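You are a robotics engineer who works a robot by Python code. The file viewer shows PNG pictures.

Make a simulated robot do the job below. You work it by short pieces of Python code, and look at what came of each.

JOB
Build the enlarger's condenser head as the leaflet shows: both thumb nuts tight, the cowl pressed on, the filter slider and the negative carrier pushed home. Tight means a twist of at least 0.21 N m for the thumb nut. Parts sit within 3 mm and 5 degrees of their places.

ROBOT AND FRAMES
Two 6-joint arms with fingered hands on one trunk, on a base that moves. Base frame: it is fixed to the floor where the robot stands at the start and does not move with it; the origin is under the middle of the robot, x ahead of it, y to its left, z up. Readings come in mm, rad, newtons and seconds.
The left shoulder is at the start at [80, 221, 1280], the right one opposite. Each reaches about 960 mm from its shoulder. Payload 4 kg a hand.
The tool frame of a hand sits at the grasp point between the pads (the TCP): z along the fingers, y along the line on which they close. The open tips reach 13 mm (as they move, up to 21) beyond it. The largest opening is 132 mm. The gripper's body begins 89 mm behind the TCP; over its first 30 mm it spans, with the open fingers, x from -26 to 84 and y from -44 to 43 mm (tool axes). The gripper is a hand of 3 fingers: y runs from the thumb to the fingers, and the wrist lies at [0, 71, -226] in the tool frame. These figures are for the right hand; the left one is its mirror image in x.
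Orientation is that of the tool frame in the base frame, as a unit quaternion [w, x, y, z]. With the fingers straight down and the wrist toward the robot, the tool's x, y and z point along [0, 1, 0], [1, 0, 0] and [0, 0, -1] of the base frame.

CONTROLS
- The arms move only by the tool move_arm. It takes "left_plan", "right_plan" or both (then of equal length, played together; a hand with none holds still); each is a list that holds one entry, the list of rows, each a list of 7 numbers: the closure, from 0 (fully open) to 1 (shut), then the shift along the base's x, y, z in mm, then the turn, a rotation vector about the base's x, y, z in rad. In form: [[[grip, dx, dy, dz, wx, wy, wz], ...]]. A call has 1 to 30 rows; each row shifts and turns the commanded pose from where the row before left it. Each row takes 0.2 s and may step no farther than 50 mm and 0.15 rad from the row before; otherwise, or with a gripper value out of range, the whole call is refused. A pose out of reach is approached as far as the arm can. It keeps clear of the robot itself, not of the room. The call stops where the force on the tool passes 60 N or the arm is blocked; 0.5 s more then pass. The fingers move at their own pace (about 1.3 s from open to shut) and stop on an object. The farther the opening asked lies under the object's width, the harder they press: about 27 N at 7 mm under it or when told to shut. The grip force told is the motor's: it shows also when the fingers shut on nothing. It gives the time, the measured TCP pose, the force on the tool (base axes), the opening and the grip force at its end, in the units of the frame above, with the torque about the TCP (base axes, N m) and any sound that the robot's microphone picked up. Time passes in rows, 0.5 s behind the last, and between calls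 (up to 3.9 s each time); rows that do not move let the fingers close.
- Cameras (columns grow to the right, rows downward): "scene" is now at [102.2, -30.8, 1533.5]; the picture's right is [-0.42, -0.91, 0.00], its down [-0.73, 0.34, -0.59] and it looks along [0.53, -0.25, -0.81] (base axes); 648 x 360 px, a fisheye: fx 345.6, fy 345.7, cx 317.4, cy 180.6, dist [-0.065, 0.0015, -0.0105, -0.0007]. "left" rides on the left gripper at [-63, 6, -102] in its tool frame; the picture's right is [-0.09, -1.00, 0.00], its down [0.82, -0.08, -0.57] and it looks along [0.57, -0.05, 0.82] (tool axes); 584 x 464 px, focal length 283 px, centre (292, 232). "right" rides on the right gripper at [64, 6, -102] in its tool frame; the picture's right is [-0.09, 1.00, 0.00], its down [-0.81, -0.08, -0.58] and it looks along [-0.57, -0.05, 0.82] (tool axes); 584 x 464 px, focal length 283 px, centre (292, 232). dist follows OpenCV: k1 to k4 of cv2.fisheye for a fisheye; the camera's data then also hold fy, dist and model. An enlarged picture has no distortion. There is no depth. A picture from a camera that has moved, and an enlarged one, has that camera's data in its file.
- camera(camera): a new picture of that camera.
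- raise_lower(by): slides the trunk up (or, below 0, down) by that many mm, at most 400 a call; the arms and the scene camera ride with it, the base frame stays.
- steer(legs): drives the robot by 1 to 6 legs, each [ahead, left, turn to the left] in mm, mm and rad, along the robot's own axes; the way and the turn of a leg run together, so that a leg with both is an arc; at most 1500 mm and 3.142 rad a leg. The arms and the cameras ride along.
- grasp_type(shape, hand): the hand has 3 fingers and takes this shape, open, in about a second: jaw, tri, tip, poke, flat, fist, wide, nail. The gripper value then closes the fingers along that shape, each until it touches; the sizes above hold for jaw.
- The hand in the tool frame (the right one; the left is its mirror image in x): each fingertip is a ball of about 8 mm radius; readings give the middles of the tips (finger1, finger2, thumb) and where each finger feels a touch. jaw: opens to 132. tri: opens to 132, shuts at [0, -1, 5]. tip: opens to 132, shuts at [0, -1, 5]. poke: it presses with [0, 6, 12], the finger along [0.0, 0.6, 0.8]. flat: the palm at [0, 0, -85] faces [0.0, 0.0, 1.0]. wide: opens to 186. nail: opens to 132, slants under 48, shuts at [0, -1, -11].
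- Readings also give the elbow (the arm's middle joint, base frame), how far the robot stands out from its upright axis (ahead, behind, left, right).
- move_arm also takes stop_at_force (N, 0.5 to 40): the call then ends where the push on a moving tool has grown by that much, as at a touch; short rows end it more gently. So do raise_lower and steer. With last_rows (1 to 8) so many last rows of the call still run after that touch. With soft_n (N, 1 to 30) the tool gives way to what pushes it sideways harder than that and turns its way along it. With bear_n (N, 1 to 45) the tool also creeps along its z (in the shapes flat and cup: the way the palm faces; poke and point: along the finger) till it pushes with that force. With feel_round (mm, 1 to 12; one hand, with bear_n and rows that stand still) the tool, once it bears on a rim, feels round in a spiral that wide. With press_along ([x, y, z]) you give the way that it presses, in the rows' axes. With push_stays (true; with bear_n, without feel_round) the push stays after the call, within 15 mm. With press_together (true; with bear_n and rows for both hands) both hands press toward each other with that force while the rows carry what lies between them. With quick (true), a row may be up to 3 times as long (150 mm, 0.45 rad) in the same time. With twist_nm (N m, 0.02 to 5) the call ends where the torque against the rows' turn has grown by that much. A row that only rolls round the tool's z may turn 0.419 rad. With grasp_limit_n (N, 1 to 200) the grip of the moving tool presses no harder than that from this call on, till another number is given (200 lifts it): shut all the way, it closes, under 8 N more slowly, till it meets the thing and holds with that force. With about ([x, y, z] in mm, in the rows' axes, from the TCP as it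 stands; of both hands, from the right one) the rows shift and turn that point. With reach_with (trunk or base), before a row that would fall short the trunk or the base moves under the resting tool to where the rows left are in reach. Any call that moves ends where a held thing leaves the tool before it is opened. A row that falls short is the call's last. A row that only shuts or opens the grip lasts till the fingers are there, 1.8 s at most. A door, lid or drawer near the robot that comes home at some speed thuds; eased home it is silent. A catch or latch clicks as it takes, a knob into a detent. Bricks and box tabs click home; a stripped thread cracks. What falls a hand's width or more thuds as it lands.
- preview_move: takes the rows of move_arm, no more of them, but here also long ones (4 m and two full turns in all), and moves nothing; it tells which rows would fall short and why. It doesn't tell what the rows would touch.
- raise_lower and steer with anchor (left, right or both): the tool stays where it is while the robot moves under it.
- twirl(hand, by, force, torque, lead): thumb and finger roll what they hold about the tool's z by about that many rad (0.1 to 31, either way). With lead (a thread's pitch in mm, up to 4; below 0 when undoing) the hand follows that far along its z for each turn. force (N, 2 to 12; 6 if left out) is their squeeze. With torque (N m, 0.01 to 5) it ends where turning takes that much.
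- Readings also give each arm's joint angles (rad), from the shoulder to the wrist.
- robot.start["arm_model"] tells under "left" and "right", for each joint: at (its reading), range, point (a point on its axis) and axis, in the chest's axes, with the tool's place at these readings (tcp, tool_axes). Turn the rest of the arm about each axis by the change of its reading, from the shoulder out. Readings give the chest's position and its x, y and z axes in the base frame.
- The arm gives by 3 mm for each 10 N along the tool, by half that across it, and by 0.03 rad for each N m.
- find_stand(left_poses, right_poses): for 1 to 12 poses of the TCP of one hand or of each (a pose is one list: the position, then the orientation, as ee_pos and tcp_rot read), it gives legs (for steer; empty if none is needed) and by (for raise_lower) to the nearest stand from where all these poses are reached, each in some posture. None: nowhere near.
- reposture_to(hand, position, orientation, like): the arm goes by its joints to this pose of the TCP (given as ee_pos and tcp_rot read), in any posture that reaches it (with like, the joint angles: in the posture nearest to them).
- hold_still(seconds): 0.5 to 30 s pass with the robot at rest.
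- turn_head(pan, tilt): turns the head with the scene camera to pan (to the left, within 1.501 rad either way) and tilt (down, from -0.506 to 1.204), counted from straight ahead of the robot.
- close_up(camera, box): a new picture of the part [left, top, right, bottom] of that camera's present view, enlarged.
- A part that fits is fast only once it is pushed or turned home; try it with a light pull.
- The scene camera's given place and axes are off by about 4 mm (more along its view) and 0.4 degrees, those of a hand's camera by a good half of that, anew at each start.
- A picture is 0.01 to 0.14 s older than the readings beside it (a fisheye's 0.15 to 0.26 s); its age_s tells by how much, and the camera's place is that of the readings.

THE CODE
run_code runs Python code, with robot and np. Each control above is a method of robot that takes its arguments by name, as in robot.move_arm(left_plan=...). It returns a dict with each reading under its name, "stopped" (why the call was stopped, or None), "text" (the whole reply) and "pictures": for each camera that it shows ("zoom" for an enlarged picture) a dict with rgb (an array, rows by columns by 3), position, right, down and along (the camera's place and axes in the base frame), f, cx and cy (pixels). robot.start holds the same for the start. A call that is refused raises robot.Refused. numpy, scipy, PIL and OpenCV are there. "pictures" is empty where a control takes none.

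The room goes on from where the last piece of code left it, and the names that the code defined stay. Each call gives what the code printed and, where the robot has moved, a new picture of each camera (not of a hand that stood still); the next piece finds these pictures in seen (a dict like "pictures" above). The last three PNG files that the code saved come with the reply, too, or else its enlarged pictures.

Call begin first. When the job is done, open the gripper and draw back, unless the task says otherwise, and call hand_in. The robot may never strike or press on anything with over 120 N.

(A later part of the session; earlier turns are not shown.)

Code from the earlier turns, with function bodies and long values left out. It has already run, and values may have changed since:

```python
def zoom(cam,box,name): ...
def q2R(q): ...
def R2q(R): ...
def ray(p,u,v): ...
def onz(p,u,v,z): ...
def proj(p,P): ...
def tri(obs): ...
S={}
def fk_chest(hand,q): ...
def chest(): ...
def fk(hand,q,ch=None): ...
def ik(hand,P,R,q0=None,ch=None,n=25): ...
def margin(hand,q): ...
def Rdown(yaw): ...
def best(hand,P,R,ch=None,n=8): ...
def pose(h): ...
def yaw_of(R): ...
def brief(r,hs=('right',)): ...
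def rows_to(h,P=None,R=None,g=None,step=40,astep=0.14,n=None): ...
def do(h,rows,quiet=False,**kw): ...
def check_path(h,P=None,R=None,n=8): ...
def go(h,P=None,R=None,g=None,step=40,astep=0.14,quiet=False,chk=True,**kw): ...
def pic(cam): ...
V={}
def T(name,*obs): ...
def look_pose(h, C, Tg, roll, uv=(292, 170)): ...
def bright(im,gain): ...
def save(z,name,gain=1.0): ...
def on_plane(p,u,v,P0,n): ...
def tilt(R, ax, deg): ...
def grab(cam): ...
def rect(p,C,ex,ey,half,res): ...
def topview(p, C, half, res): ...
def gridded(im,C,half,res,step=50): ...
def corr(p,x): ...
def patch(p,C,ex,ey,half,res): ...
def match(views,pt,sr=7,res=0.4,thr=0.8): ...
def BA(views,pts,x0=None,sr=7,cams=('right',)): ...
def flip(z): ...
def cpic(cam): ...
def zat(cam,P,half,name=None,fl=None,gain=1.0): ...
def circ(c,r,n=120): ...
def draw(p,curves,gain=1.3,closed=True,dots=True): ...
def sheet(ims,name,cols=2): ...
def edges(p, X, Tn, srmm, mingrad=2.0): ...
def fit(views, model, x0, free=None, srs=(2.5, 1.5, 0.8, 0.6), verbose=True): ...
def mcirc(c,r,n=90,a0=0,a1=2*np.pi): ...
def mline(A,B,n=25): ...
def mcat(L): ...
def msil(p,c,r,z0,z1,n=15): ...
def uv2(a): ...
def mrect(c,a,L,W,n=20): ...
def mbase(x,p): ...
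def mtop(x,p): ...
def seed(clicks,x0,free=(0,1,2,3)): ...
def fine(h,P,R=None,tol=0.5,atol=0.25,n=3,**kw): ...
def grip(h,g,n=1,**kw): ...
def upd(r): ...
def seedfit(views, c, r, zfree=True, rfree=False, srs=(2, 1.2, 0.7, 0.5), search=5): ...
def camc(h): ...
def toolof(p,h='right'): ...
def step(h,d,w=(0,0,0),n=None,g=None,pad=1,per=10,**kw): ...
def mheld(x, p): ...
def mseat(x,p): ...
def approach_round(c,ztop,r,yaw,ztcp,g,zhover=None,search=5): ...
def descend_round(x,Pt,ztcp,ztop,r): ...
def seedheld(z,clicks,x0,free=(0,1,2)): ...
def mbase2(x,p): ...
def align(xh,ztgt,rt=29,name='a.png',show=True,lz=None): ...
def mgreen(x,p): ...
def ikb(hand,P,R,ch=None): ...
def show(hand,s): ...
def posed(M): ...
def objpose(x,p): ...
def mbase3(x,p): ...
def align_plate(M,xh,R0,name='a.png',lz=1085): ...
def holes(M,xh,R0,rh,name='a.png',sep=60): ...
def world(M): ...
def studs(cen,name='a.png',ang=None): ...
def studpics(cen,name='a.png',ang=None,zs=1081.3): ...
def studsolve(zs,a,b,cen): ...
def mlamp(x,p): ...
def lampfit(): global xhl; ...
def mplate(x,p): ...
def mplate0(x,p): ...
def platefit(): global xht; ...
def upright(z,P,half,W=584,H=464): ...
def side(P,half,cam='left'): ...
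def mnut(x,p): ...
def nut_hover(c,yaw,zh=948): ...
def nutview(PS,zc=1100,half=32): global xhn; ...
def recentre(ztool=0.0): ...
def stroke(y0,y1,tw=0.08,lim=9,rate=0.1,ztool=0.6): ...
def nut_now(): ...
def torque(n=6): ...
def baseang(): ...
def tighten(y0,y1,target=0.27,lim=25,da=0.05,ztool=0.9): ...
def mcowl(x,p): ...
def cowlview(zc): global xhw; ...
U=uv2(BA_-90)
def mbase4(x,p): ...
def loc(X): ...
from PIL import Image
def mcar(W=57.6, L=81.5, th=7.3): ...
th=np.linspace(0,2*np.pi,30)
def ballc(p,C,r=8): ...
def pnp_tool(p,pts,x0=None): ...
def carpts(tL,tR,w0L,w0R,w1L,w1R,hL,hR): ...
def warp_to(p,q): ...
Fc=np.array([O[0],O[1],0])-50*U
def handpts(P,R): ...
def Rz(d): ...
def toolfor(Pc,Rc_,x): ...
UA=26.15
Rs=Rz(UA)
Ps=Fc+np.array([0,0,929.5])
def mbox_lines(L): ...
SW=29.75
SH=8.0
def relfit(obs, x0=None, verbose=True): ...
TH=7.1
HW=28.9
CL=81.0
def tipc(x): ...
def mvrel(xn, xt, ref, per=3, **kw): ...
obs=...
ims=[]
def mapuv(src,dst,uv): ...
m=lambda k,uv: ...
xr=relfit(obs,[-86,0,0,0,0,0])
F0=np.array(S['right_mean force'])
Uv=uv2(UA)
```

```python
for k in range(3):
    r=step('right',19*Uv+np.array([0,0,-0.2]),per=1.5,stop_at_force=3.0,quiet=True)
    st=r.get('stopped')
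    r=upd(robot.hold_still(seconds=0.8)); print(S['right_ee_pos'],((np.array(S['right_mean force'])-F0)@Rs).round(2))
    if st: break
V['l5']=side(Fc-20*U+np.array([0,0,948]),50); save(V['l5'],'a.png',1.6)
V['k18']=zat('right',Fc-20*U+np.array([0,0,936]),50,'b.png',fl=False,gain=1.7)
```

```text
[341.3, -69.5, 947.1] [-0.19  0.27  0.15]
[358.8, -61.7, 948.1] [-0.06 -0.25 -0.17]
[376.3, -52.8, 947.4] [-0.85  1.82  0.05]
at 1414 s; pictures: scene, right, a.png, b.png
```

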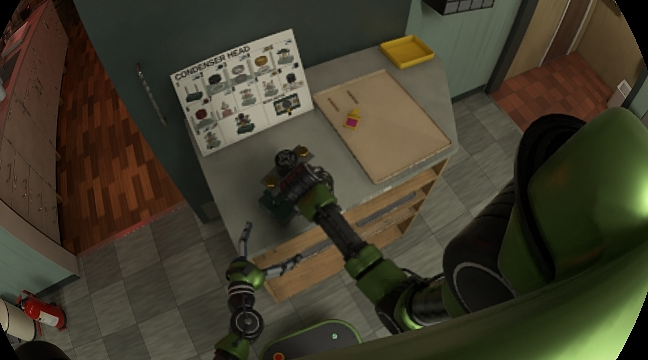

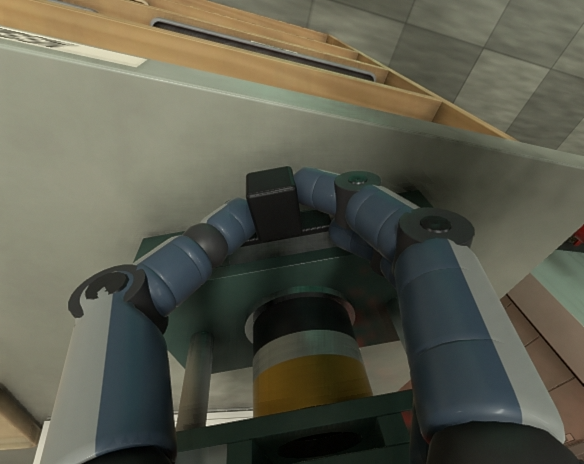

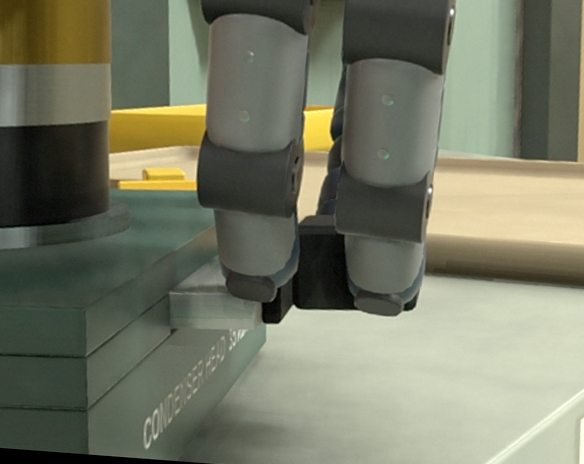

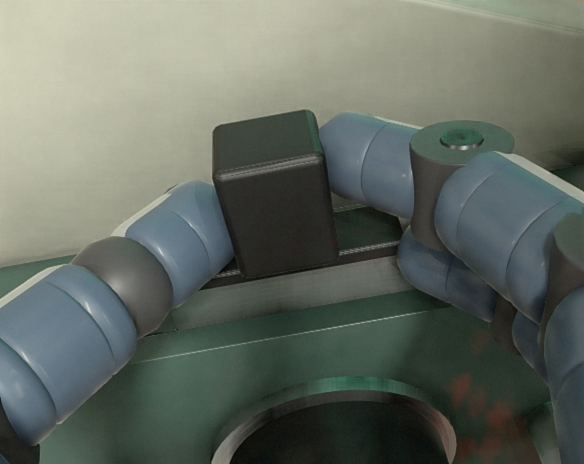

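```python
grip('right',0.48,1,grasp_limit_n=14)
grip('right',0.48,2)
V['l6']=side(Fc-20*U+np.array([0,0,948]),50); save(V['l6'],'a.png',1.6)
r=step('right',-50*Uv+np.array([0,0,4]),per=6,stop_at_force=4,quiet=True)
P,R=pose('right'); print(P)
RS=Rdown(UA+90)
Pp=Ps+Rs@np.array([-17-29-20-10,-8,8+5]); print(Pp)
r=go('right',Pp,RS,step=10,astep=0.06,quiet=True)
grip('right',1.0,1,grasp_limit_n=8); grip('right',1.0,2)
V['l7']=side(Fc-35*U+np.array([0,0,948]),50); save(V['l7'],'b.png',1.6)
V['k19']=zat('right',Fc-35*U+np.array([0,0,936]),50,'c.png',fl=False,gain=1.7)
```

```text
grip 0.48 gap 68.3 gf 0.1 tips [[12.2, 41.9, 5.1], [-12.2, 43.3, 4.8], [0.1, -42.6, 4.0]] F [-0.1, 0.3, 0.1] P [375.8, -53.8, 947.8] [] None
 grip 0.48 gap 68.4 gf 0.3 tips [[12.4, 42.9, 5.5], [-12.2, 43.3, 4.8], [0.1, -42.6, 4.0]] F [0.4, -0.4, -0.6] P [375.7, -53.8, 947.8] [] None
[332.  -75.3 950.8]
[341.44 -86.75 942.5 ]
 grip 1.0 gap 0.1 gf 8.1 tips [[12.0, 2.7, 3.2], [-11.4, 2.6, 4.4], [-0.1, -4.3, 2.7]] F [0.3, 0.5, -0.7] P [341.3, -87.2, 941.6] [] None
 grip 1.0 gap 0.1 gf 7.9 tips [[12.0, 2.7, 3.2], [-11.4, 2.6, 4.4], [-0.1, -4.3, 2.7]] F [-0.1, -0.1, 0.1] P [340.8, -87.5, 941.2] [] None
at 1424 s; pictures: scene, right, a.png, b.png, c.png
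```

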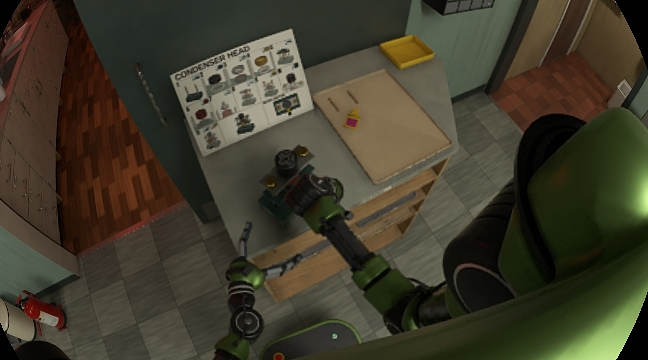

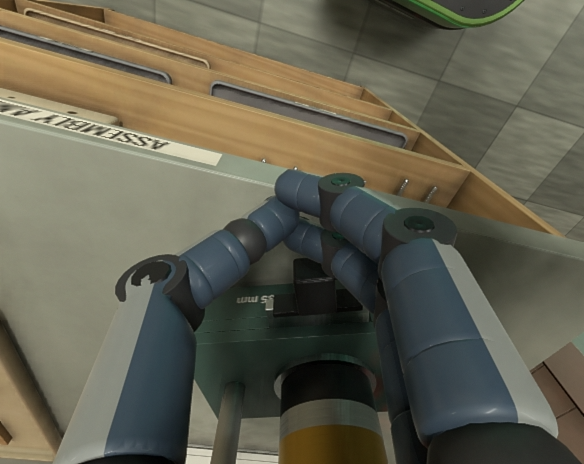

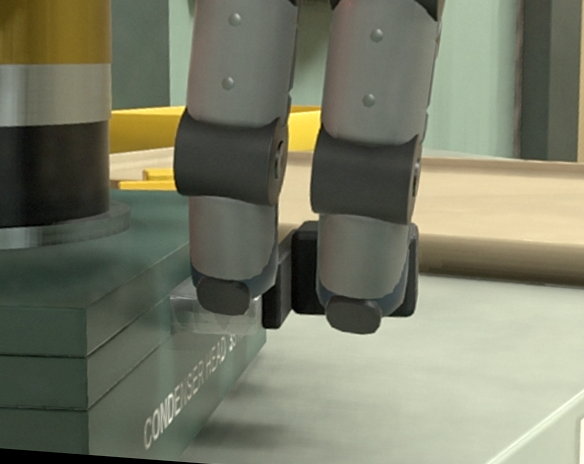

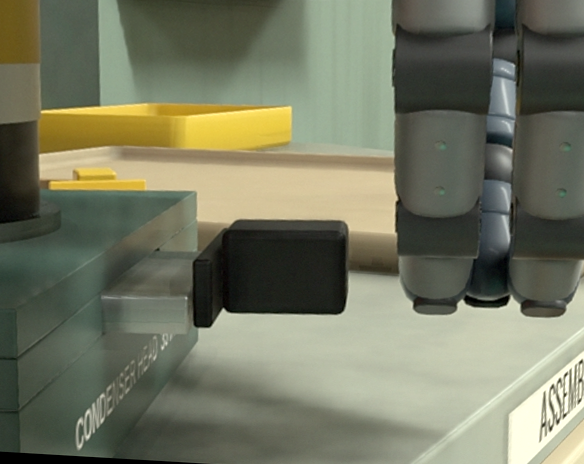

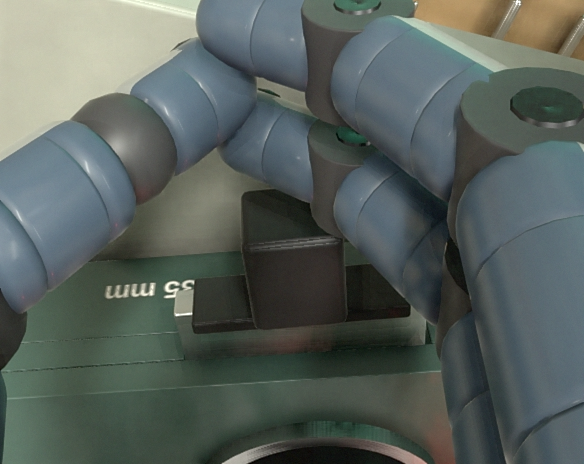

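```python
r=step('right',4*uv2(UA+90),quiet=True)
r=upd(robot.hold_still(seconds=1)); F0=np.array(S['right_mean force'])
def rep():
    r=upd(robot.hold_still(seconds=0.8)); print('loc',((np.array(S['right_ee_pos'])-Ps)@Rs).round(1),'F',((np.array(S['right_mean force'])-F0)@Rs).round(2),S.get('right_touch') if 'right_touch' in r['text'] else '',[l for l in r['text'].split('\n') if 'sound' in l or 'heard' in l or 'click' in l])
r=step('right',30*Uv,per=1.2,stop_at_force=3.0); rep()
V['l8']=side(Fc-20*U+np.array([0,0,948]),50); save(V['l8'],'a.png',1.6)
V['k20']=zat('right',Fc-20*U+np.array([0,0,936]),50,'b.png',fl=False,gain=1.7)
```

```text
t=1431.4 stopped=stopped in row 26 (right hand): the force on the tool changed by as much as was asked; the commanded pose now lies on the row's line, as far along as the tool got
 right P=[364.3 -71.8 942.1] yaw=115.9 zax=[0.001, 0.004, -1.0] F=[-2.9, -1.2, 0.6] T=[0.02, 0.01, -0.01] gap=0.1 gf=7.8 q=[-0.264, -0.042, 0.0, 1.632, -0.684, -1.463, -1.724]
  | right joints allow a turn about the tool's z of: [0.873, -1.047]
  | stopped in row 26 (right hand): the force on the tool changed by as much as was asked; the commanded pose now lies on the row's line, as far along as the tool got
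loc [-49.   -4.6  12.6] F [-2.26  0.02  0.47]  []
at 1432 s; pictures: scene, right, a.png, b.png
```

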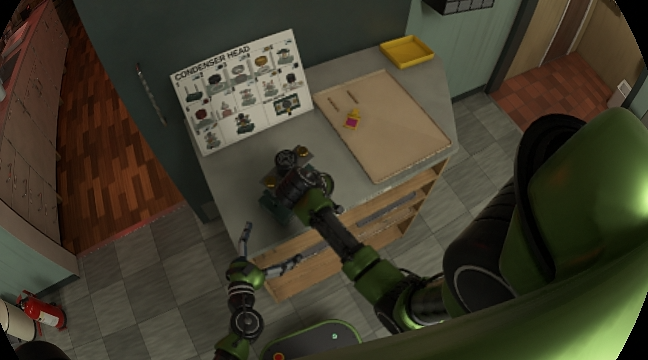

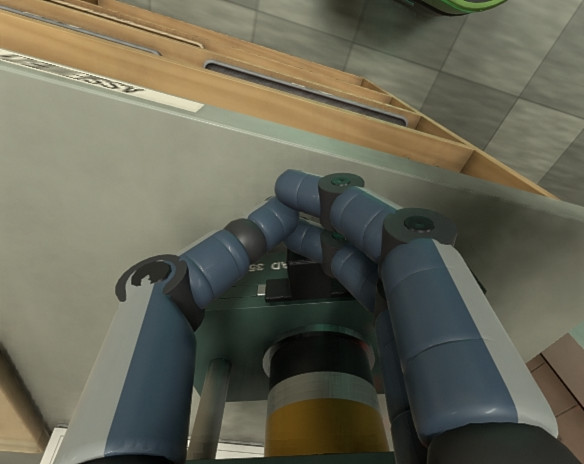

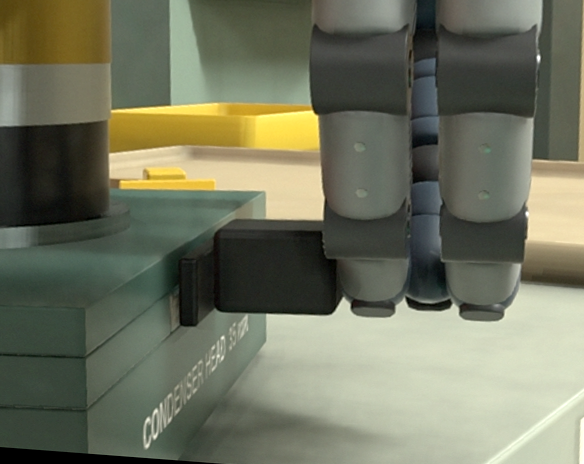

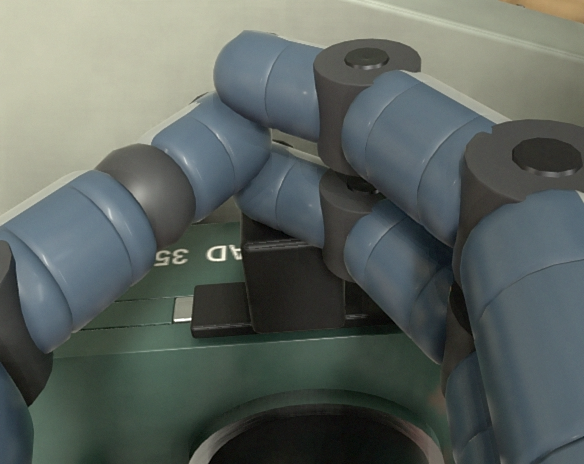

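```python
Pz=Ps+Rs@np.array([0,24,6])
V['l9']=side(Pz,14); 
r=step('right',4*Uv,per=0.4,stop_at_force=3.5); rep()
V['l10']=side(Pz,14)
sheet([bright(V['l9']['rgb'],2.2),bright(V['l10']['rgb'],2.2)],'a.png',2)
V['k21']=zat('right',Ps+Rs@np.array([0,-24,6]),18,'b.png',fl=False,gain=2.2)
```

```text
t=1434.5 stopped=stopped in row 9 (right hand): the force on the tool changed by as much as was asked; the commanded pose now lies on the row's line, as far along as the tool got
 right P=[364.7 -71.8 942.1] yaw=115.9 zax=[0.001, 0.004, -1.0] F=[-3.9, -0.5, 0.6] T=[-0.02, -0.03, 0.03] gap=0.1 gf=8.1 q=[-0.264, -0.04, 0.0, 1.63, -0.684, -1.461, -1.726]
  | right joints allow a turn about the tool's z of: [0.873, -1.047]
  | stopped in row 9 (right hand): the force on the tool changed by as much as was asked; the commanded pose now lies on the row's line, as far along as the tool got
loc [-48.8  -5.1  12.9] F [-3.29  0.42  0.4 ]  []
at 1435 s; pictures: scene, a.png, b.png
```

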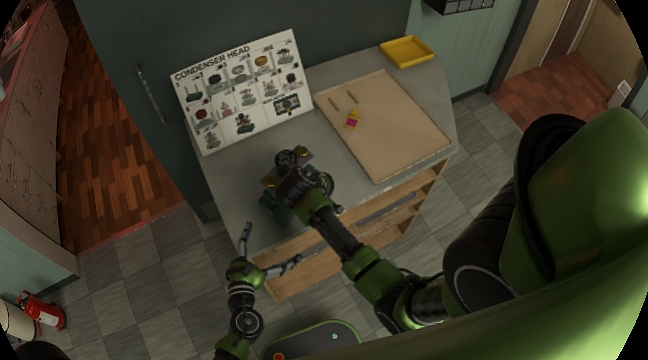

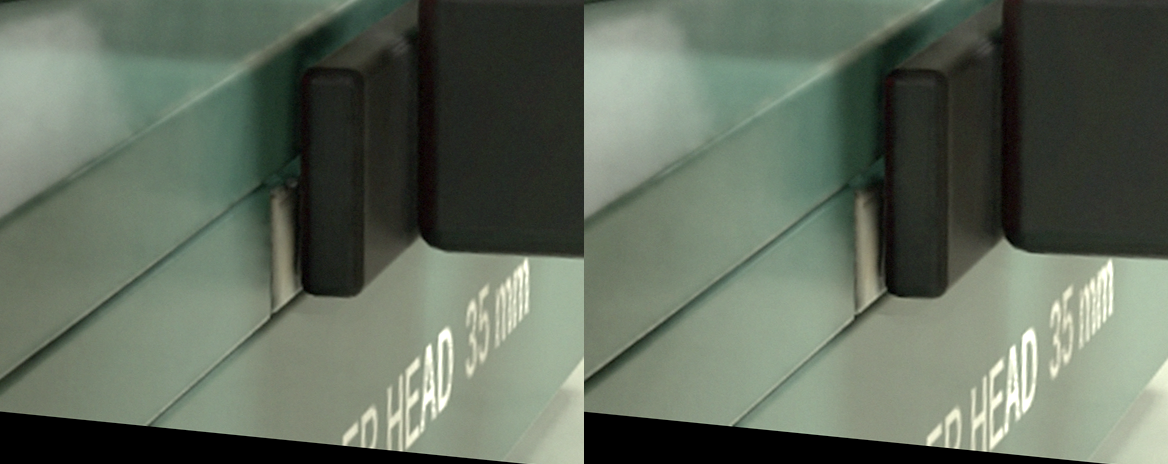

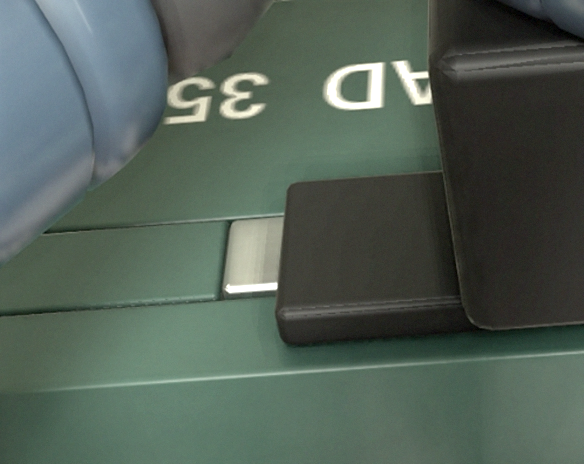

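```python
for k in range(5):
    r=step('right',0.5*Uv,pad=2,quiet=True); print([l for l in r['text'].split('\n') if 'sound' in l or 'heard' in l or 'click' in l]); rep()
    if -((np.array(S['right_mean force'])-F0)@Rs)[0]>5.5: break
r=step('right',-35*Uv,per=5,quiet=True)
V['l11']=side(Pz,14)
V['l12']=side(Fc-20*U+np.array([0,0,948]),50)
sheet([bright(V['l11']['rgb'],2.2),bright(V['l12']['rgb'],1.6)],'a.png',2)
r=step('right',[0,0,60],per=20,quiet=True)
grip('right',0.42,1,grasp_limit_n=14)
V['k22']=zat('right',Fc+np.array([0,0,960]),80,'b.png',fl=False,gain=1.7)
```

```text
[]
loc [-48.8  -5.1  12.9] F [-3.06  0.66 -0.26]  []
[]
loc [-48.6  -4.7  13. ] F [-4.1   0.2  -0.31]  []
[]
loc [-48.2  -4.6  11.9] F [-5.72  0.59  0.07] [None, [-13.8, 5.8, 0.9], None] []
 grip 0.42 gap 76.3 gf 0.1 tips [[12.8, 46.2, 4.8], [-12.7, 46.1, 4.9], [0.2, -46.9, 4.7]] F [0.3, -0.2, 0.0] P [335.8, -86.9, 1002.1] [] None
at 1444 s; pictures: scene, right, a.png, b.png
```

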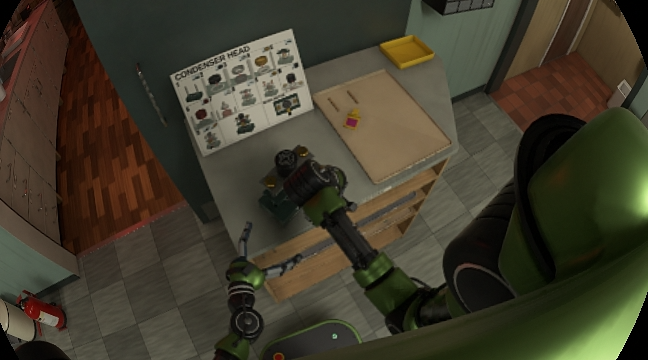

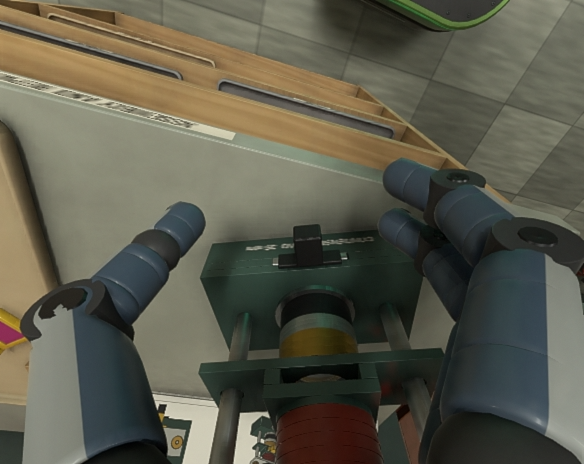

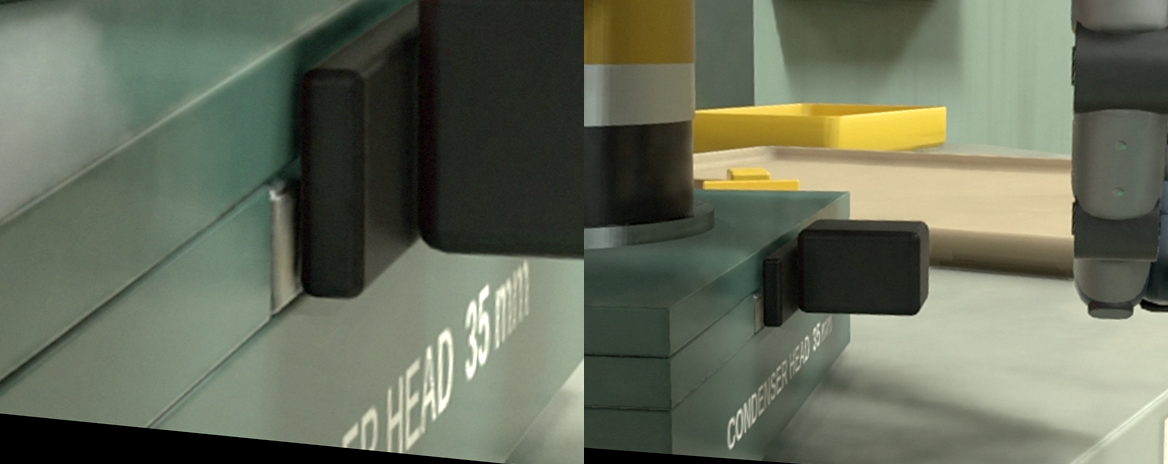

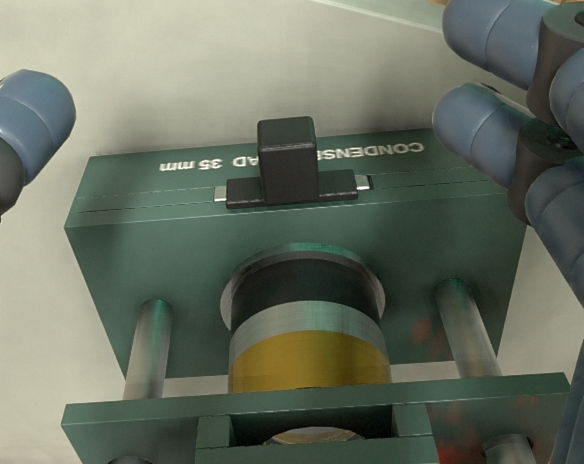

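```python
c,Rc=chest(); print(c)
for dx,dz in ((0,0),(0,-100),(0,-200),(100,0),(100,-100),(180,0)):
    ch=(c+np.array([dx,0,dz]),Rc); out=[]
    for yaw in range(0,360,15):
        s=ik('right',np.array([645,-322,922.]),Rdown(yaw),ch=ch)
        if s:
            b=max(s,key=lambda q:margin('right',q)); out.append('%d:%.2f%s'%(yaw,margin('right',b),'-' if b[5]<0 else '+'))
    print(dx,dz,' '.join(out))
```

```text
[ -97.7  116.3 1574.2]
0 0 
0 -100 135:0.36- 150:0.22- 180:0.39-
0 -200 90:0.31- 105:0.62- 120:0.75- 135:0.45- 150:0.13- 180:0.26- 195:0.57- 210:0.72- 225:0.54-
100 0 105:0.51- 120:0.67- 135:0.58- 150:0.15- 165:0.05- 180:0.50- 195:0.69- 210:0.55-
100 -100 45:0.33- 60:0.37- 75:0.47- 90:0.60- 105:0.73- 120:0.72- 135:0.41- 150:0.07- 165:0.00- 180:0.35- 195:0.66- 210:0.76- 225:0.63- 240:0.50- 255:0.39- 270:0.32-
180 0 30:0.36- 45:0.40- 60:0.49- 75:0.61- 90:0.75- 105:0.90- 120:0.78- 135:0.43- 150:0.03- 165:0.12- 180:0.51- 195:0.84- 210:0.87- 225:0.72- 240:0.58- 255:0.47- 270:0.38- 285:0.27-
at 1444 s; pictures: none, as the robot has not moved
```

```python
z=zat('scene',[700,-350,906],190,'a.png',gain=1.6); V['s1']=z
tv=topview(z,[690,-350,904],170,0.6); Image.fromarray(bright(tv,1.6)).save('b.png'); print(tv.shape)
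def track(poses,ch,q0):
    q=np.array(q0); m=9
    for P,R in poses:
        s=ik('right',np.array(P,float),R,q0=q,ch=ch)
        if not s: return 'fail',np.round(P),round(yaw_of(R)),q.round(2)
        q=s[0]; m=min(m,margin('right',q))
    return 'ok',round(m,2),q.round(2)
for dz in (-150,-200,-250):
    ch=(c+np.array([0,0,dz]),Rc)
    q=ikb('right',[440,-330,1000],Rdown(116),ch=ch)[0]
    ps=[([440,-330,1000],Rdown(y)) for y in np.linspace(116,-135,26)]+[(np.array([440,-330,1000])*(1-t)+t*np.array([655,-335,960]),Rdown(-135)) for t in np.linspace(0,1,8)]+[([655,-335,921],Rdown(-135))]
    print(dz,q.round(2),track(ps,ch,q), 'left',ik('left',*pose('left'),q0=S['left_joint angles'],ch=ch))
```

```text
(567, 567, 3)
-150 [ 0.36  0.3   0.    1.82 -0.46 -1.58 -2.52] ('fail', array([ 440, -330, 1000]), 56, array([ 0.32,  0.44,  0.  ,  1.6 , -0.78, -2.  , -1.82])) left [array([-0.78, -0.54,  0.  ,  2.2 , -1.15, -0.63, -0.77])]
-200 [ 0.36  0.37  0.    1.88 -0.46 -1.69 -2.58] ('fail', array([ 440, -330, 1000]), 66, array([ 0.32,  0.47,  0.  ,  1.72, -0.78, -1.99, -2.05])) left [array([-0.78, -0.53,  0.  ,  2.34, -0.99, -0.7 , -0.99])]
-250 [ 0.36  0.45  0.    1.93 -0.47 -1.81 -2.63] ('fail', array([ 440, -330, 1000]), 76, array([ 0.32,  0.51,  0.  ,  1.82, -0.76, -2.  , -2.26])) left [array([-0.78, -0.5 ,  0.  ,  2.47, -0.84, -0.8 , -1.18])]
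at 1444 s; pictures: a.png, b.png
```

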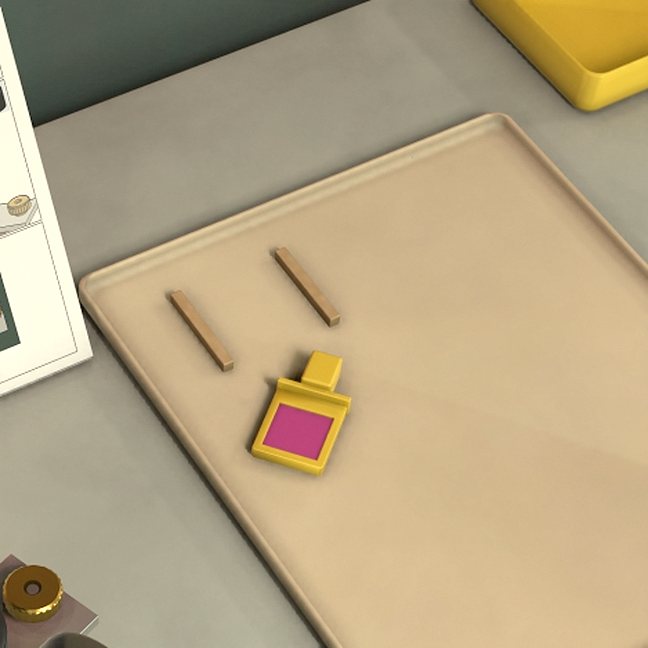

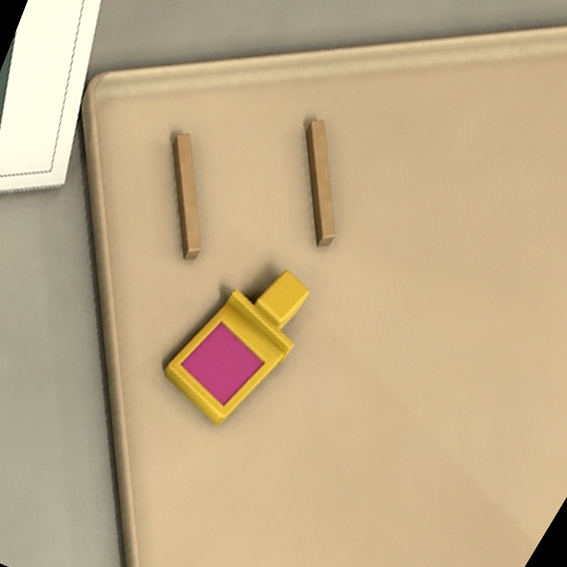

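```python
for dz,Pm in ((0,[440,-330,990]),(0,[480,-340,990]),(-50,[480,-340,980]),(-100,[520,-340,970]),(-100,[550,-340,970]),(-200,[580,-340,960]),(-200,[610,-340,960])):
    ch=(c+np.array([0,0,dz]),Rc)
    q=ikb('right',Pm,Rdown(116),ch=ch)[0]
    ps=[(Pm,Rdown(y)) for y in np.linspace(116,-135,26)]
    print(dz,Pm,q.round(2),track(ps,ch,q))
```

```text
0 [440, -330, 990] [ 0.36  0.21  0.    1.47 -0.5  -1.18 -2.31] ('fail', array([ 440, -330,  990]), 16, array([ 0.36,  0.52,  0.  ,  1.  , -0.53, -2.  , -0.91]))
0 [480, -340, 990] [ 0.35  0.33  0.    1.3  -0.51 -1.14 -2.28] ('ok', np.float64(0.07), array([ 0.56,  0.43,  0.  ,  1.15,  0.68, -1.44,  1.75]))
-50 [480, -340, 980] [ 0.35  0.33  0.    1.42 -0.49 -1.25 -2.34] ('fail', array([ 480, -340,  980]), 26, array([ 0.33,  0.62,  0.  ,  0.95, -0.6 , -1.95, -1.08]))
-100 [520, -340, 970] [ 0.32  0.45  0.    1.35 -0.5  -1.31 -2.34] ('fail', array([ 520, -340,  970]), 26, array([ 0.31,  0.77,  0.  ,  0.81, -0.6 , -1.97, -1.06]))
-100 [550, -340, 970] [ 0.31  0.53  0.    1.22 -0.51 -1.27 -2.3 ] ('fail', array([ 550, -340,  970]), 26, array([ 0.3 ,  0.94,  0.  ,  0.47, -0.56, -1.84, -0.95]))
-200 [580, -340, 960] [ 0.29  0.67  0.    1.25 -0.5  -1.42 -2.37] ('fail', array([ 580, -340,  960]), 26, array([ 0.29,  1.05,  0.  ,  0.52, -0.59, -1.98, -1.03]))
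-200 [610, -340, 960] [ 0.28  0.76  0.    1.09 -0.51 -1.37 -2.32] ('fail', array([ 610, -340,  960]), 46, array([ 0.26,  1.15,  0.  ,  0.33, -0.66, -1.71, -1.25]))
at 1444 s; pictures: none, as the robot has not moved
```

```python
r=go('right',[310,-130,1010],Rdown(116),quiet=True)
r=go('right',[380,-270,1010],Rdown(116),quiet=True)
r=go('right',[500,-330,1000],Rdown(120),quiet=True,g=0.28)
r=upd(robot.raise_lower(by=-170,anchor='both')); brief(r,('left','right')); print(S['chest position'])
r=go('right',[640,-322,975],Rdown(134))
step('right',[0,0,0],quiet=True)
V['f1']=zat('right',[645,-322,913],55,'a.png',fl=False,gain=1.3)
```

```text
t=1451.3 stopped=None
 left P=[ 296.3   81.2 1007.7] yaw=-145.7 zax=[0.577, -0.732, -0.363] F=[0.1, -0.2, 0.6] T=[0.04, -0.01, 0.0] gap=132.1 gf=0.0 q=[-0.796, -0.546, 0.0, 2.26, -1.103, -0.66, -0.843]
 right P=[ 499.6 -329.6  997.9] yaw=119.9 zax=[-0.001, 0.002, -1.0] F=[-0.2, -0.6, 0.1] T=[0.0, 0.0, -0.04] gap=95.0 gf=0.0 q=[0.326, 0.447, 0.0, 1.658, -0.438, -1.543, -2.534]
[-98.2, 115.5, 1406.4]
t=1452.7 stopped=None
 right P=[ 640.3 -321.3  973. ] yaw=133.7 zax=[-0.006, -0.0, -1.0] F=[-0.3, 0.6, -0.1] T=[-0.01, -0.01, 0.0] gap=95.0 gf=0.1 q=[0.264, 0.775, 0.0, 1.014, -0.368, -1.192, -2.569]
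  | right joints allow a turn about the tool's z of: [0.873, -0.349]
at 1453 s; pictures: scene, right, a.png
```

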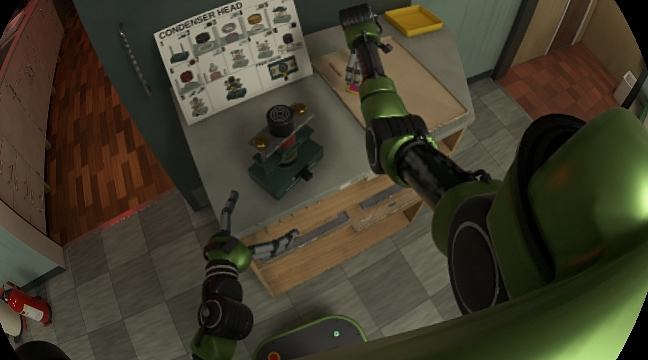

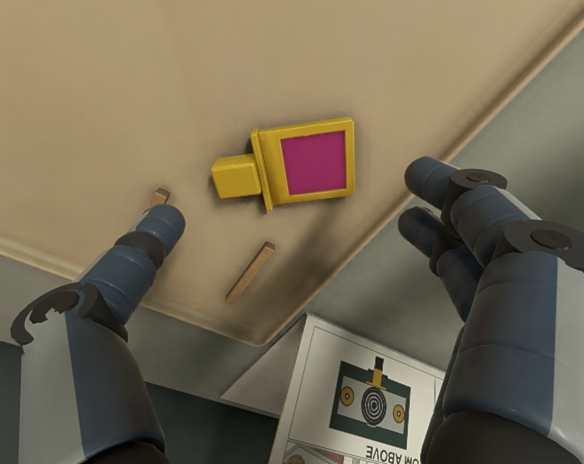

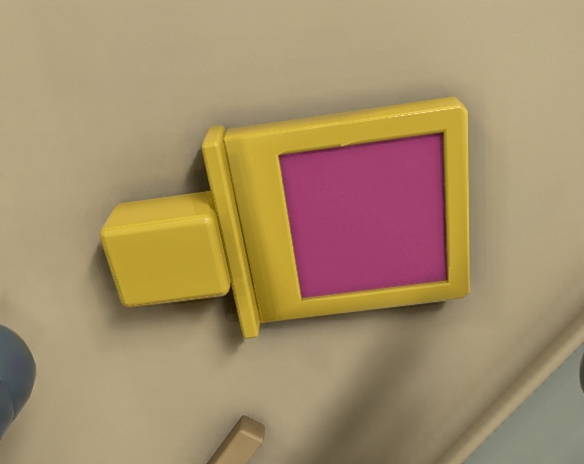

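```python
p=V['f1']; pts={}
for n,(u,v),z in [('tipA',(468,108),914),('tipB',(470,296),914),('backA',(226,141),914),('backB',(261,323),914),('w1',(278,155),914),('w2',(445,131),914),('w3',(449,282),914),('w4',(301,300),914),('hA',(101,232),922),('hB',(122,307),922),('hA1',(215,213),922),('hB1',(230,295),922),('fA',(203,148),920),('fB',(244,338),920),('fB1',(259,336),920),('tipAbot',(459,97),906.5),('stick',(254,428),912)]:
    pts[n]=onz(p,u,v,z); print(n,pts[n].round(1))
d=(pts['tipA']+pts['tipB']-pts['backA']-pts['backB'])/2; print('dir',np.degrees(np.arctan2(d[1],d[0])),np.linalg.norm(d))
q=cpic('right')
for u,v in ((420,188),(380,228),(460,150),(330,275)): print('rim inner foot',onz(q,u,v,906).round(1))
for u,v in ((430,190),(390,230),(470,152)): print('rim top',onz(q,u,v,916).round(1))
print('stick2',onz(q,163,190,912))
z=zat('right',[612,-275,910],30,'a.png',fl=False,gain=1.3); V['f1r']=z
```

```text
tipA [ 598.8 -310.3  914. ]
tipB [ 629.9 -278.2  914. ]
backA [ 636.1 -346.6  914. ]
backB [ 667.9 -314.1  914. ]
w1 [ 631.5 -336.   914. ]
w2 [ 605.2 -310.8  914. ]
w3 [ 630.4 -284.9  914. ]
w4 [ 656.6 -310.2  914. ]
hA [ 667.3 -357.9  922. ]
hB [ 680.8 -344.8  922. ]
hA1 [ 648.  -340.5  922. ]
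hB1 [ 662.4 -326.6  922. ]
fA [ 638.5 -350.1  920. ]
fB [ 671.  -316.7  920. ]
fB1 [ 668.2 -314.1  920. ]
tipAbot [ 598.9 -311.2  906.5]
stick [ 697.6 -295.2  912. ]
dir 136.16203975637555 52.165097886037884
rim inner foot [ 602.4 -244.1  906. ]
rim inner foot [ 639.9 -240.7  906. ]
rim inner foot [ 571.8 -245.9  906. ]
rim inner foot [ 696.1 -237.6  906. ]
rim top [ 598.6 -245.1  916. ]
rim top [ 633.8 -241.3  916. ]
rim top [ 570.  -247.2  916. ]
stick2 [ 703.42 -374.94  912.  ]
at 1453 s; pictures: a.png
```

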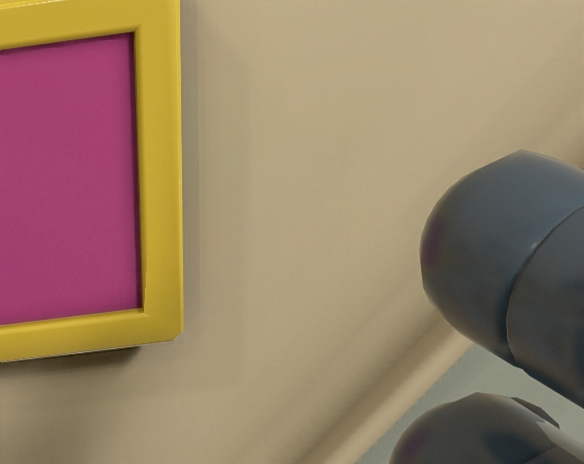

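```python
Pm=np.array([644.2,-322.8,0])
r=go('right',Pm+[0,0,945],Rdown(136),g=0.29,quiet=True)
step('right',[0,0,0],quiet=True)
r=go('right',Pm+[0,0,930],Rdown(136),step=5,quiet=True,stop_at_force=3)
V['f2']=zat('right',[645,-322,913],62,'a.png',fl=False,gain=1.3); print(S['right_ee_pos'],S['right_finger_gap'])
p=V['f2']; Pt,Rt=toolof(p); tips=np.array(S['right_fingertips'])
foot=[Pt+Rt@t for t in tips]
Image.fromarray(draw(p,[np.array([f[0],f[1],914])+8*np.stack([np.cos(th),np.sin(th),0*th],1) for f in foot],gain=1.3)).save('a.png')
```

```text
[645.8, -322.7, 931.1] 94.0
at 1456 s; pictures: scene, right, a.png
```

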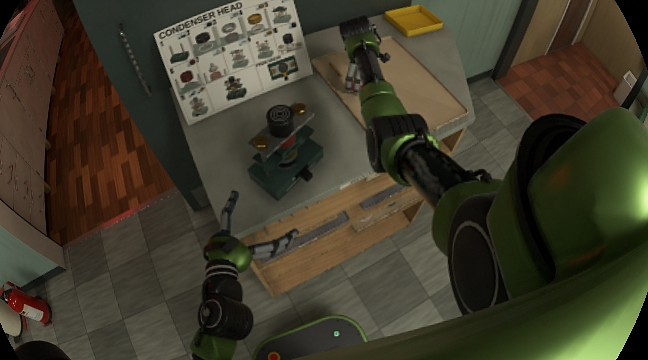

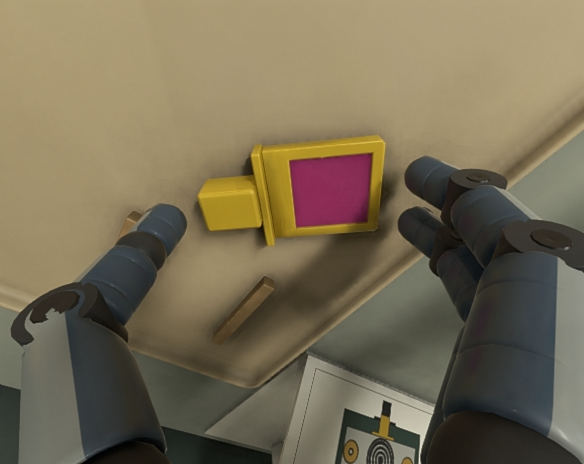

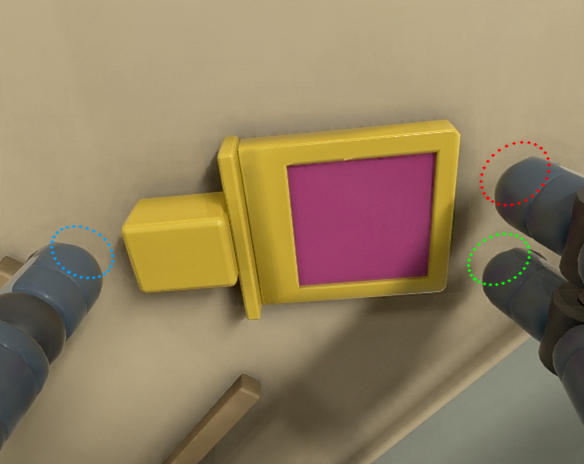

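```python
r=step('right',[0,0,-6],per=2,stop_at_force=3,quiet=True)
r=step('right',[0,0,-6],per=0.6,stop_at_force=1.5)
r=step('right',[0,0,0.7],quiet=True)
grip('right',0.6,1,grasp_limit_n=4); grip('right',0.6,3)
V['f3']=zat('right',[645,-322,913],62,'a.png',fl=False,gain=1.3)
def chkq(ps):
    return track(ps,chest(),S['right_joint angles'])
P,R=pose('right')
print(chkq([(P+t*np.array([-75,-50,0]),Rdown(136-40*t)) for t in np.linspace(0,1,6)]+[(P+np.array([-75-45*t,-50,0]),Rdown(96-t*56)) for t in np.linspace(0,1,8)]))
```

```text
t=1459.0 stopped=None
 right P=[ 644.5 -323.8  920.2] yaw=136.1 zax=[-0.002, -0.005, -1.0] F=[-0.5, 0.6, 0.6] T=[0.03, 0.06, 0.01] gap=94.0 gf=0.0 q=[0.269, 0.784, 0.0, 0.84, -0.372, -1.016, -2.548]
  | right_touch: [-, [-13.9, 58.2, 14.2], -]
  | right joints allow a turn about the tool's z of: [0.698, -0.349]
 grip 0.6 gap 78.8 gf 4.7 tips [[12.1, 46.5, 5.4], [-11.8, 46.7, 5.5], [-0.2, -48.0, 4.2]] F [0.1, 0.3, 0.6] P [645.3, -323.7, 920.3] ['right_touch: [[12.0, 41.3, 8.1], [-11.8, 40.8, 8.4], [0.5, -40.8, 4.0]]'] None
 grip 0.6 gap 78.5 gf 4.3 tips [[12.1, 46.5, 5.4], [-11.8, 46.7, 5.5], [-0.2, -48.0, 4.2]] F [-0.5, -0.2, 0.0] P [645.3, -323.7, 920.4] ['right_touch: [[12.3, 42.1, 7.9], [-12.0, 40.7, 8.5], [1.0, -40.8, 3.7]]'] None
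('ok', np.float64(0.09), array([ 0.36,  0.8 ,  0.  ,  0.8 , -0.64, -1.92, -1.18]))
at 1461 s; pictures: scene, right, a.png
```

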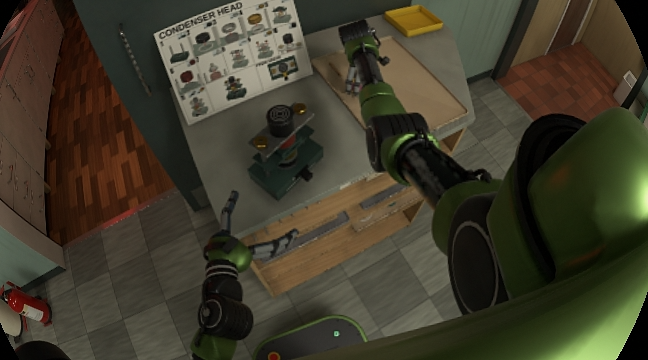

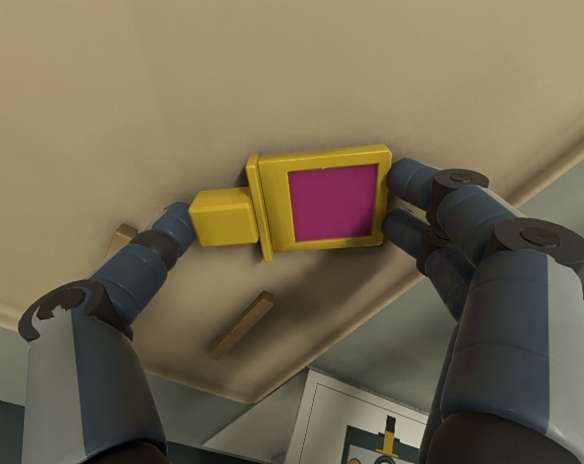

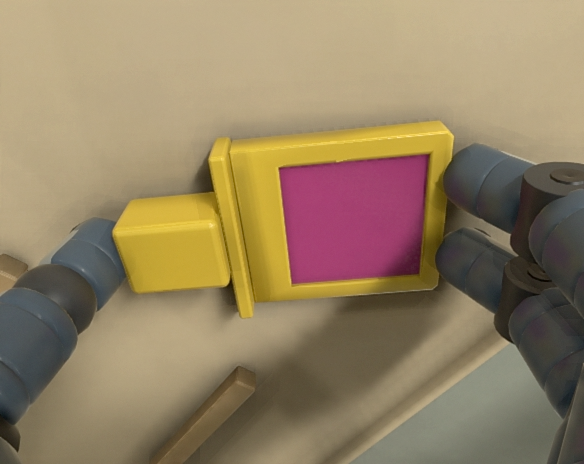

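```python
P,R=pose('right')
ps=[(P+t*np.array([-60,-20,0]),Rdown(136-20*t)) for t in np.linspace(0,1,6)]+[(P+np.array([-60-55*t,-20,0]),Rdown(116-t*74)) for t in np.linspace(0,1,10)]
print(chkq(ps))
r=step('right',[0,0,1.0],quiet=True)
r=step('right',[-60,-20,0],[0,0,np.radians(-20)],n=12,quiet=False)
V['f4']=zat('right',pose('right')[0]-[0,0,8],62,'a.png',fl=False,gain=1.3)
```

```text
('ok', np.float64(0.06), array([ 0.31,  0.77,  0.  ,  0.86, -0.64, -1.95, -1.19]))
t=1464.6 stopped=None
 right P=[ 586.1 -342.8  922.3] yaw=115.9 zax=[-0.005, 0.003, -1.0] F=[2.0, -0.3, 2.9] T=[0.11, 0.02, -0.06] gap=76.6 gf=4.0 q=[0.295, 0.648, 0.0, 1.091, -0.518, -1.267, -2.281]
  | right_touch: [[12.0, 41.8, 9.0], [-10.7, 41.8, 8.7], [0.1, -40.7, 3.4]]
  | right joints allow a turn about the tool's z of: [1.047, -0.524]
at 1465 s; pictures: scene, right, a.png
```

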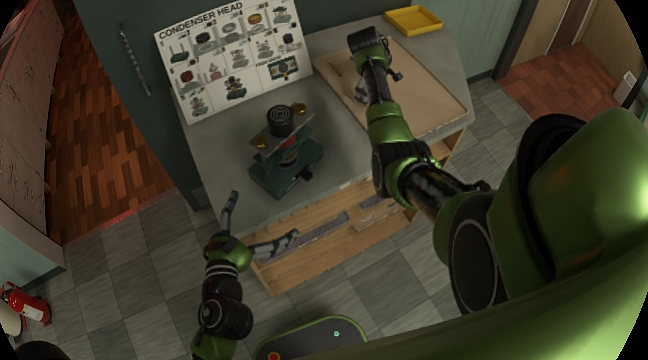

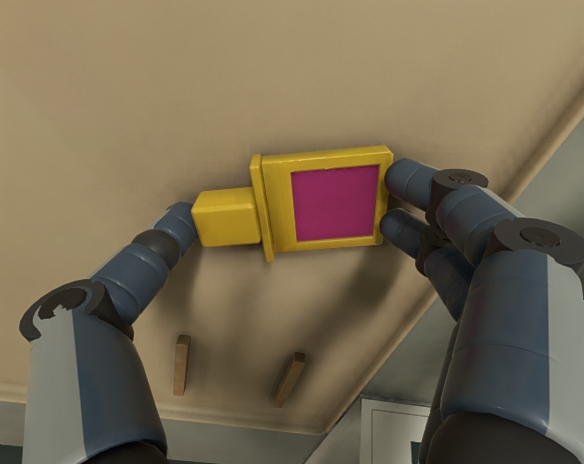

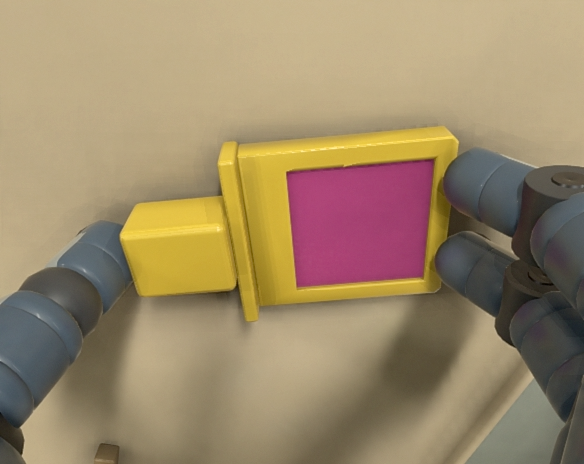

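```python
r=step('right',[-25,0,0.3],[0,0,np.radians(-36)],n=10)
print(S['right_fingertips'])
r=step('right',[-25,0,0],[0,0,np.radians(-34)],n=10)
print(S['right_fingertips'])
V['f5']=zat('right',pose('right')[0]-[0,0,8],62,'a.png',fl=False,gain=1.3)
```

```text
t=1467.0 stopped=None
 right P=[ 560.2 -343.5  923.8] yaw=80.0 zax=[-0.002, -0.002, -1.0] F=[-0.8, -0.5, 3.0] T=[0.11, -0.04, 0.03] gap=76.5 gf=4.0 q=[0.278, 0.7, 0.0, 0.998, -0.696, -1.602, -1.733]
  | right_touch: [[12.3, 41.5, 8.9], [-11.4, 42.2, 9.1], [0.0, -40.5, 4.3]]
  | right joints allow a turn about the tool's z of: [0.873, -1.222]
[[12.1, 46.5, 5.4], [-11.8, 46.7, 5.5], [0.0, -46.5, 3.8]]
t=1469.6 stopped=None
 right P=[ 534.5 -342.6  922.3] yaw=46.0 zax=[0.003, 0.001, -1.0] F=[0.6, 1.4, 2.0] T=[0.12, -0.13, 0.06] gap=76.1 gf=4.0 q=[0.302, 0.763, 0.0, 0.887, -0.656, -1.923, -1.25]
  | right_touch: [[12.4, 43.3, 9.0], [-12.6, 42.6, 9.0], [0.3, -39.5, 4.0]]
  | right joints allow a turn about the tool's z of: [0.175, -1.745]
[[12.1, 46.5, 5.4], [-11.8, 46.7, 5.5], [0.0, -46.5, 3.8]]
at 1470 s; pictures: scene, right, a.png
```

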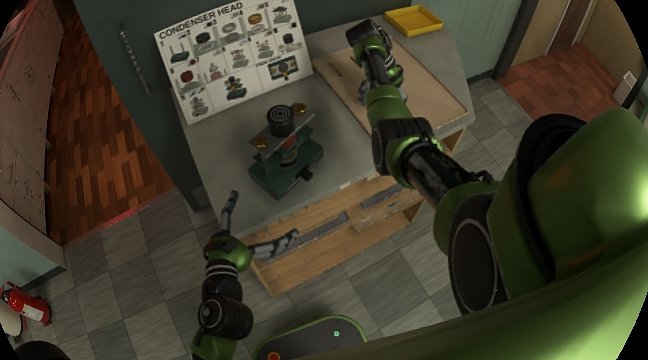

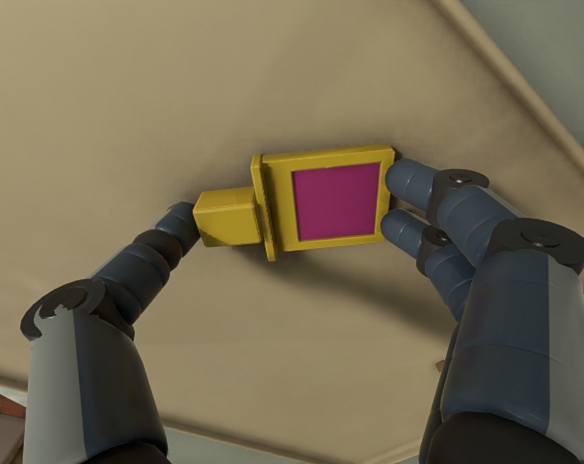

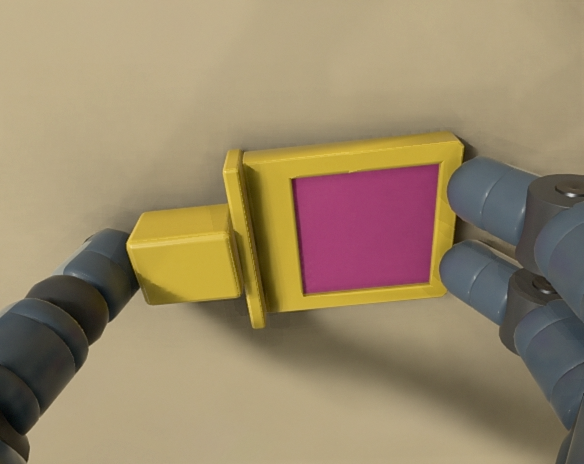

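```python
r=step('right',[0,0,0],[0,0,np.radians(-4)],n=2)
grip('right',0.27,1); grip('right',0.27,3)
r=step('right',[0,0,25],per=5,quiet=True,stop_at_force=4)
r=go('right',[525,-345,965],Rdown(75),quiet=True)
r=go('right',[510,-362,970],Rdown(131),quiet=True,g=0.5)
r=upd(robot.raise_lower(by=110,anchor='both')); brief(r,('left','right')); print(S['chest position'])
V['f6']=zat('right',[530,-347,913],55,'a.png',fl=False,gain=1.3)
```

```text
t=1470.4 stopped=None
 right P=[ 534.4 -342.8  923. ] yaw=41.9 zax=[0.002, -0.001, -1.0] F=[-0.1, -0.3, 2.0] T=[0.06, -0.1, 0.1] gap=76.1 gf=4.1 q=[0.305, 0.78, 0.0, 0.855, -0.639, -1.951, -1.183]
  | right_touch: [[11.6, 41.8, 8.4], [-12.0, 41.8, 9.1], [0.1, -38.4, 3.6]]
  | right joints allow a turn about the tool's z of: [0.175, -1.745]
 grip 0.27 gap 96.4 gf 0.1 tips [[12.0, 56.2, 4.6], [-12.2, 55.5, 5.2], [-0.5, -57.8, 4.8]] F [0.7, -0.8, 0.0] P [534.7, -343.2, 922.5] [] None
 grip 0.27 gap 96.4 gf 0.1 tips [[12.0, 56.2, 4.6], [-12.2, 55.5, 5.2], [-0.5, -57.8, 4.8]] F [0.2, -0.4, 0.2] P [534.8, -343.3, 922.5] [] None
t=1479.1 stopped=None
 left P=[ 296.9   80.3 1005.8] yaw=-145.7 zax=[0.578, -0.732, -0.361] F=[-0.4, 0.2, 0.0] T=[-0.01, 0.02, 0.02] gap=132.1 gf=0.0 q=[-0.798, -0.51, 0.0, 1.92, -1.524, -0.581, -0.33]
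 right P=[ 510.1 -361.2  967.1] yaw=130.9 zax=[-0.003, 0.001, -1.0] F=[0.7, 1.4, 0.3] T=[-0.01, -0.02, -0.01] gap=65.8 gf=0.0 q=[0.398, 0.396, 0.0, 1.321, -0.328, -1.094, -2.627]
[-97.3, 115.6, 1511.9]
at 1479 s; pictures: scene, right, a.png
```

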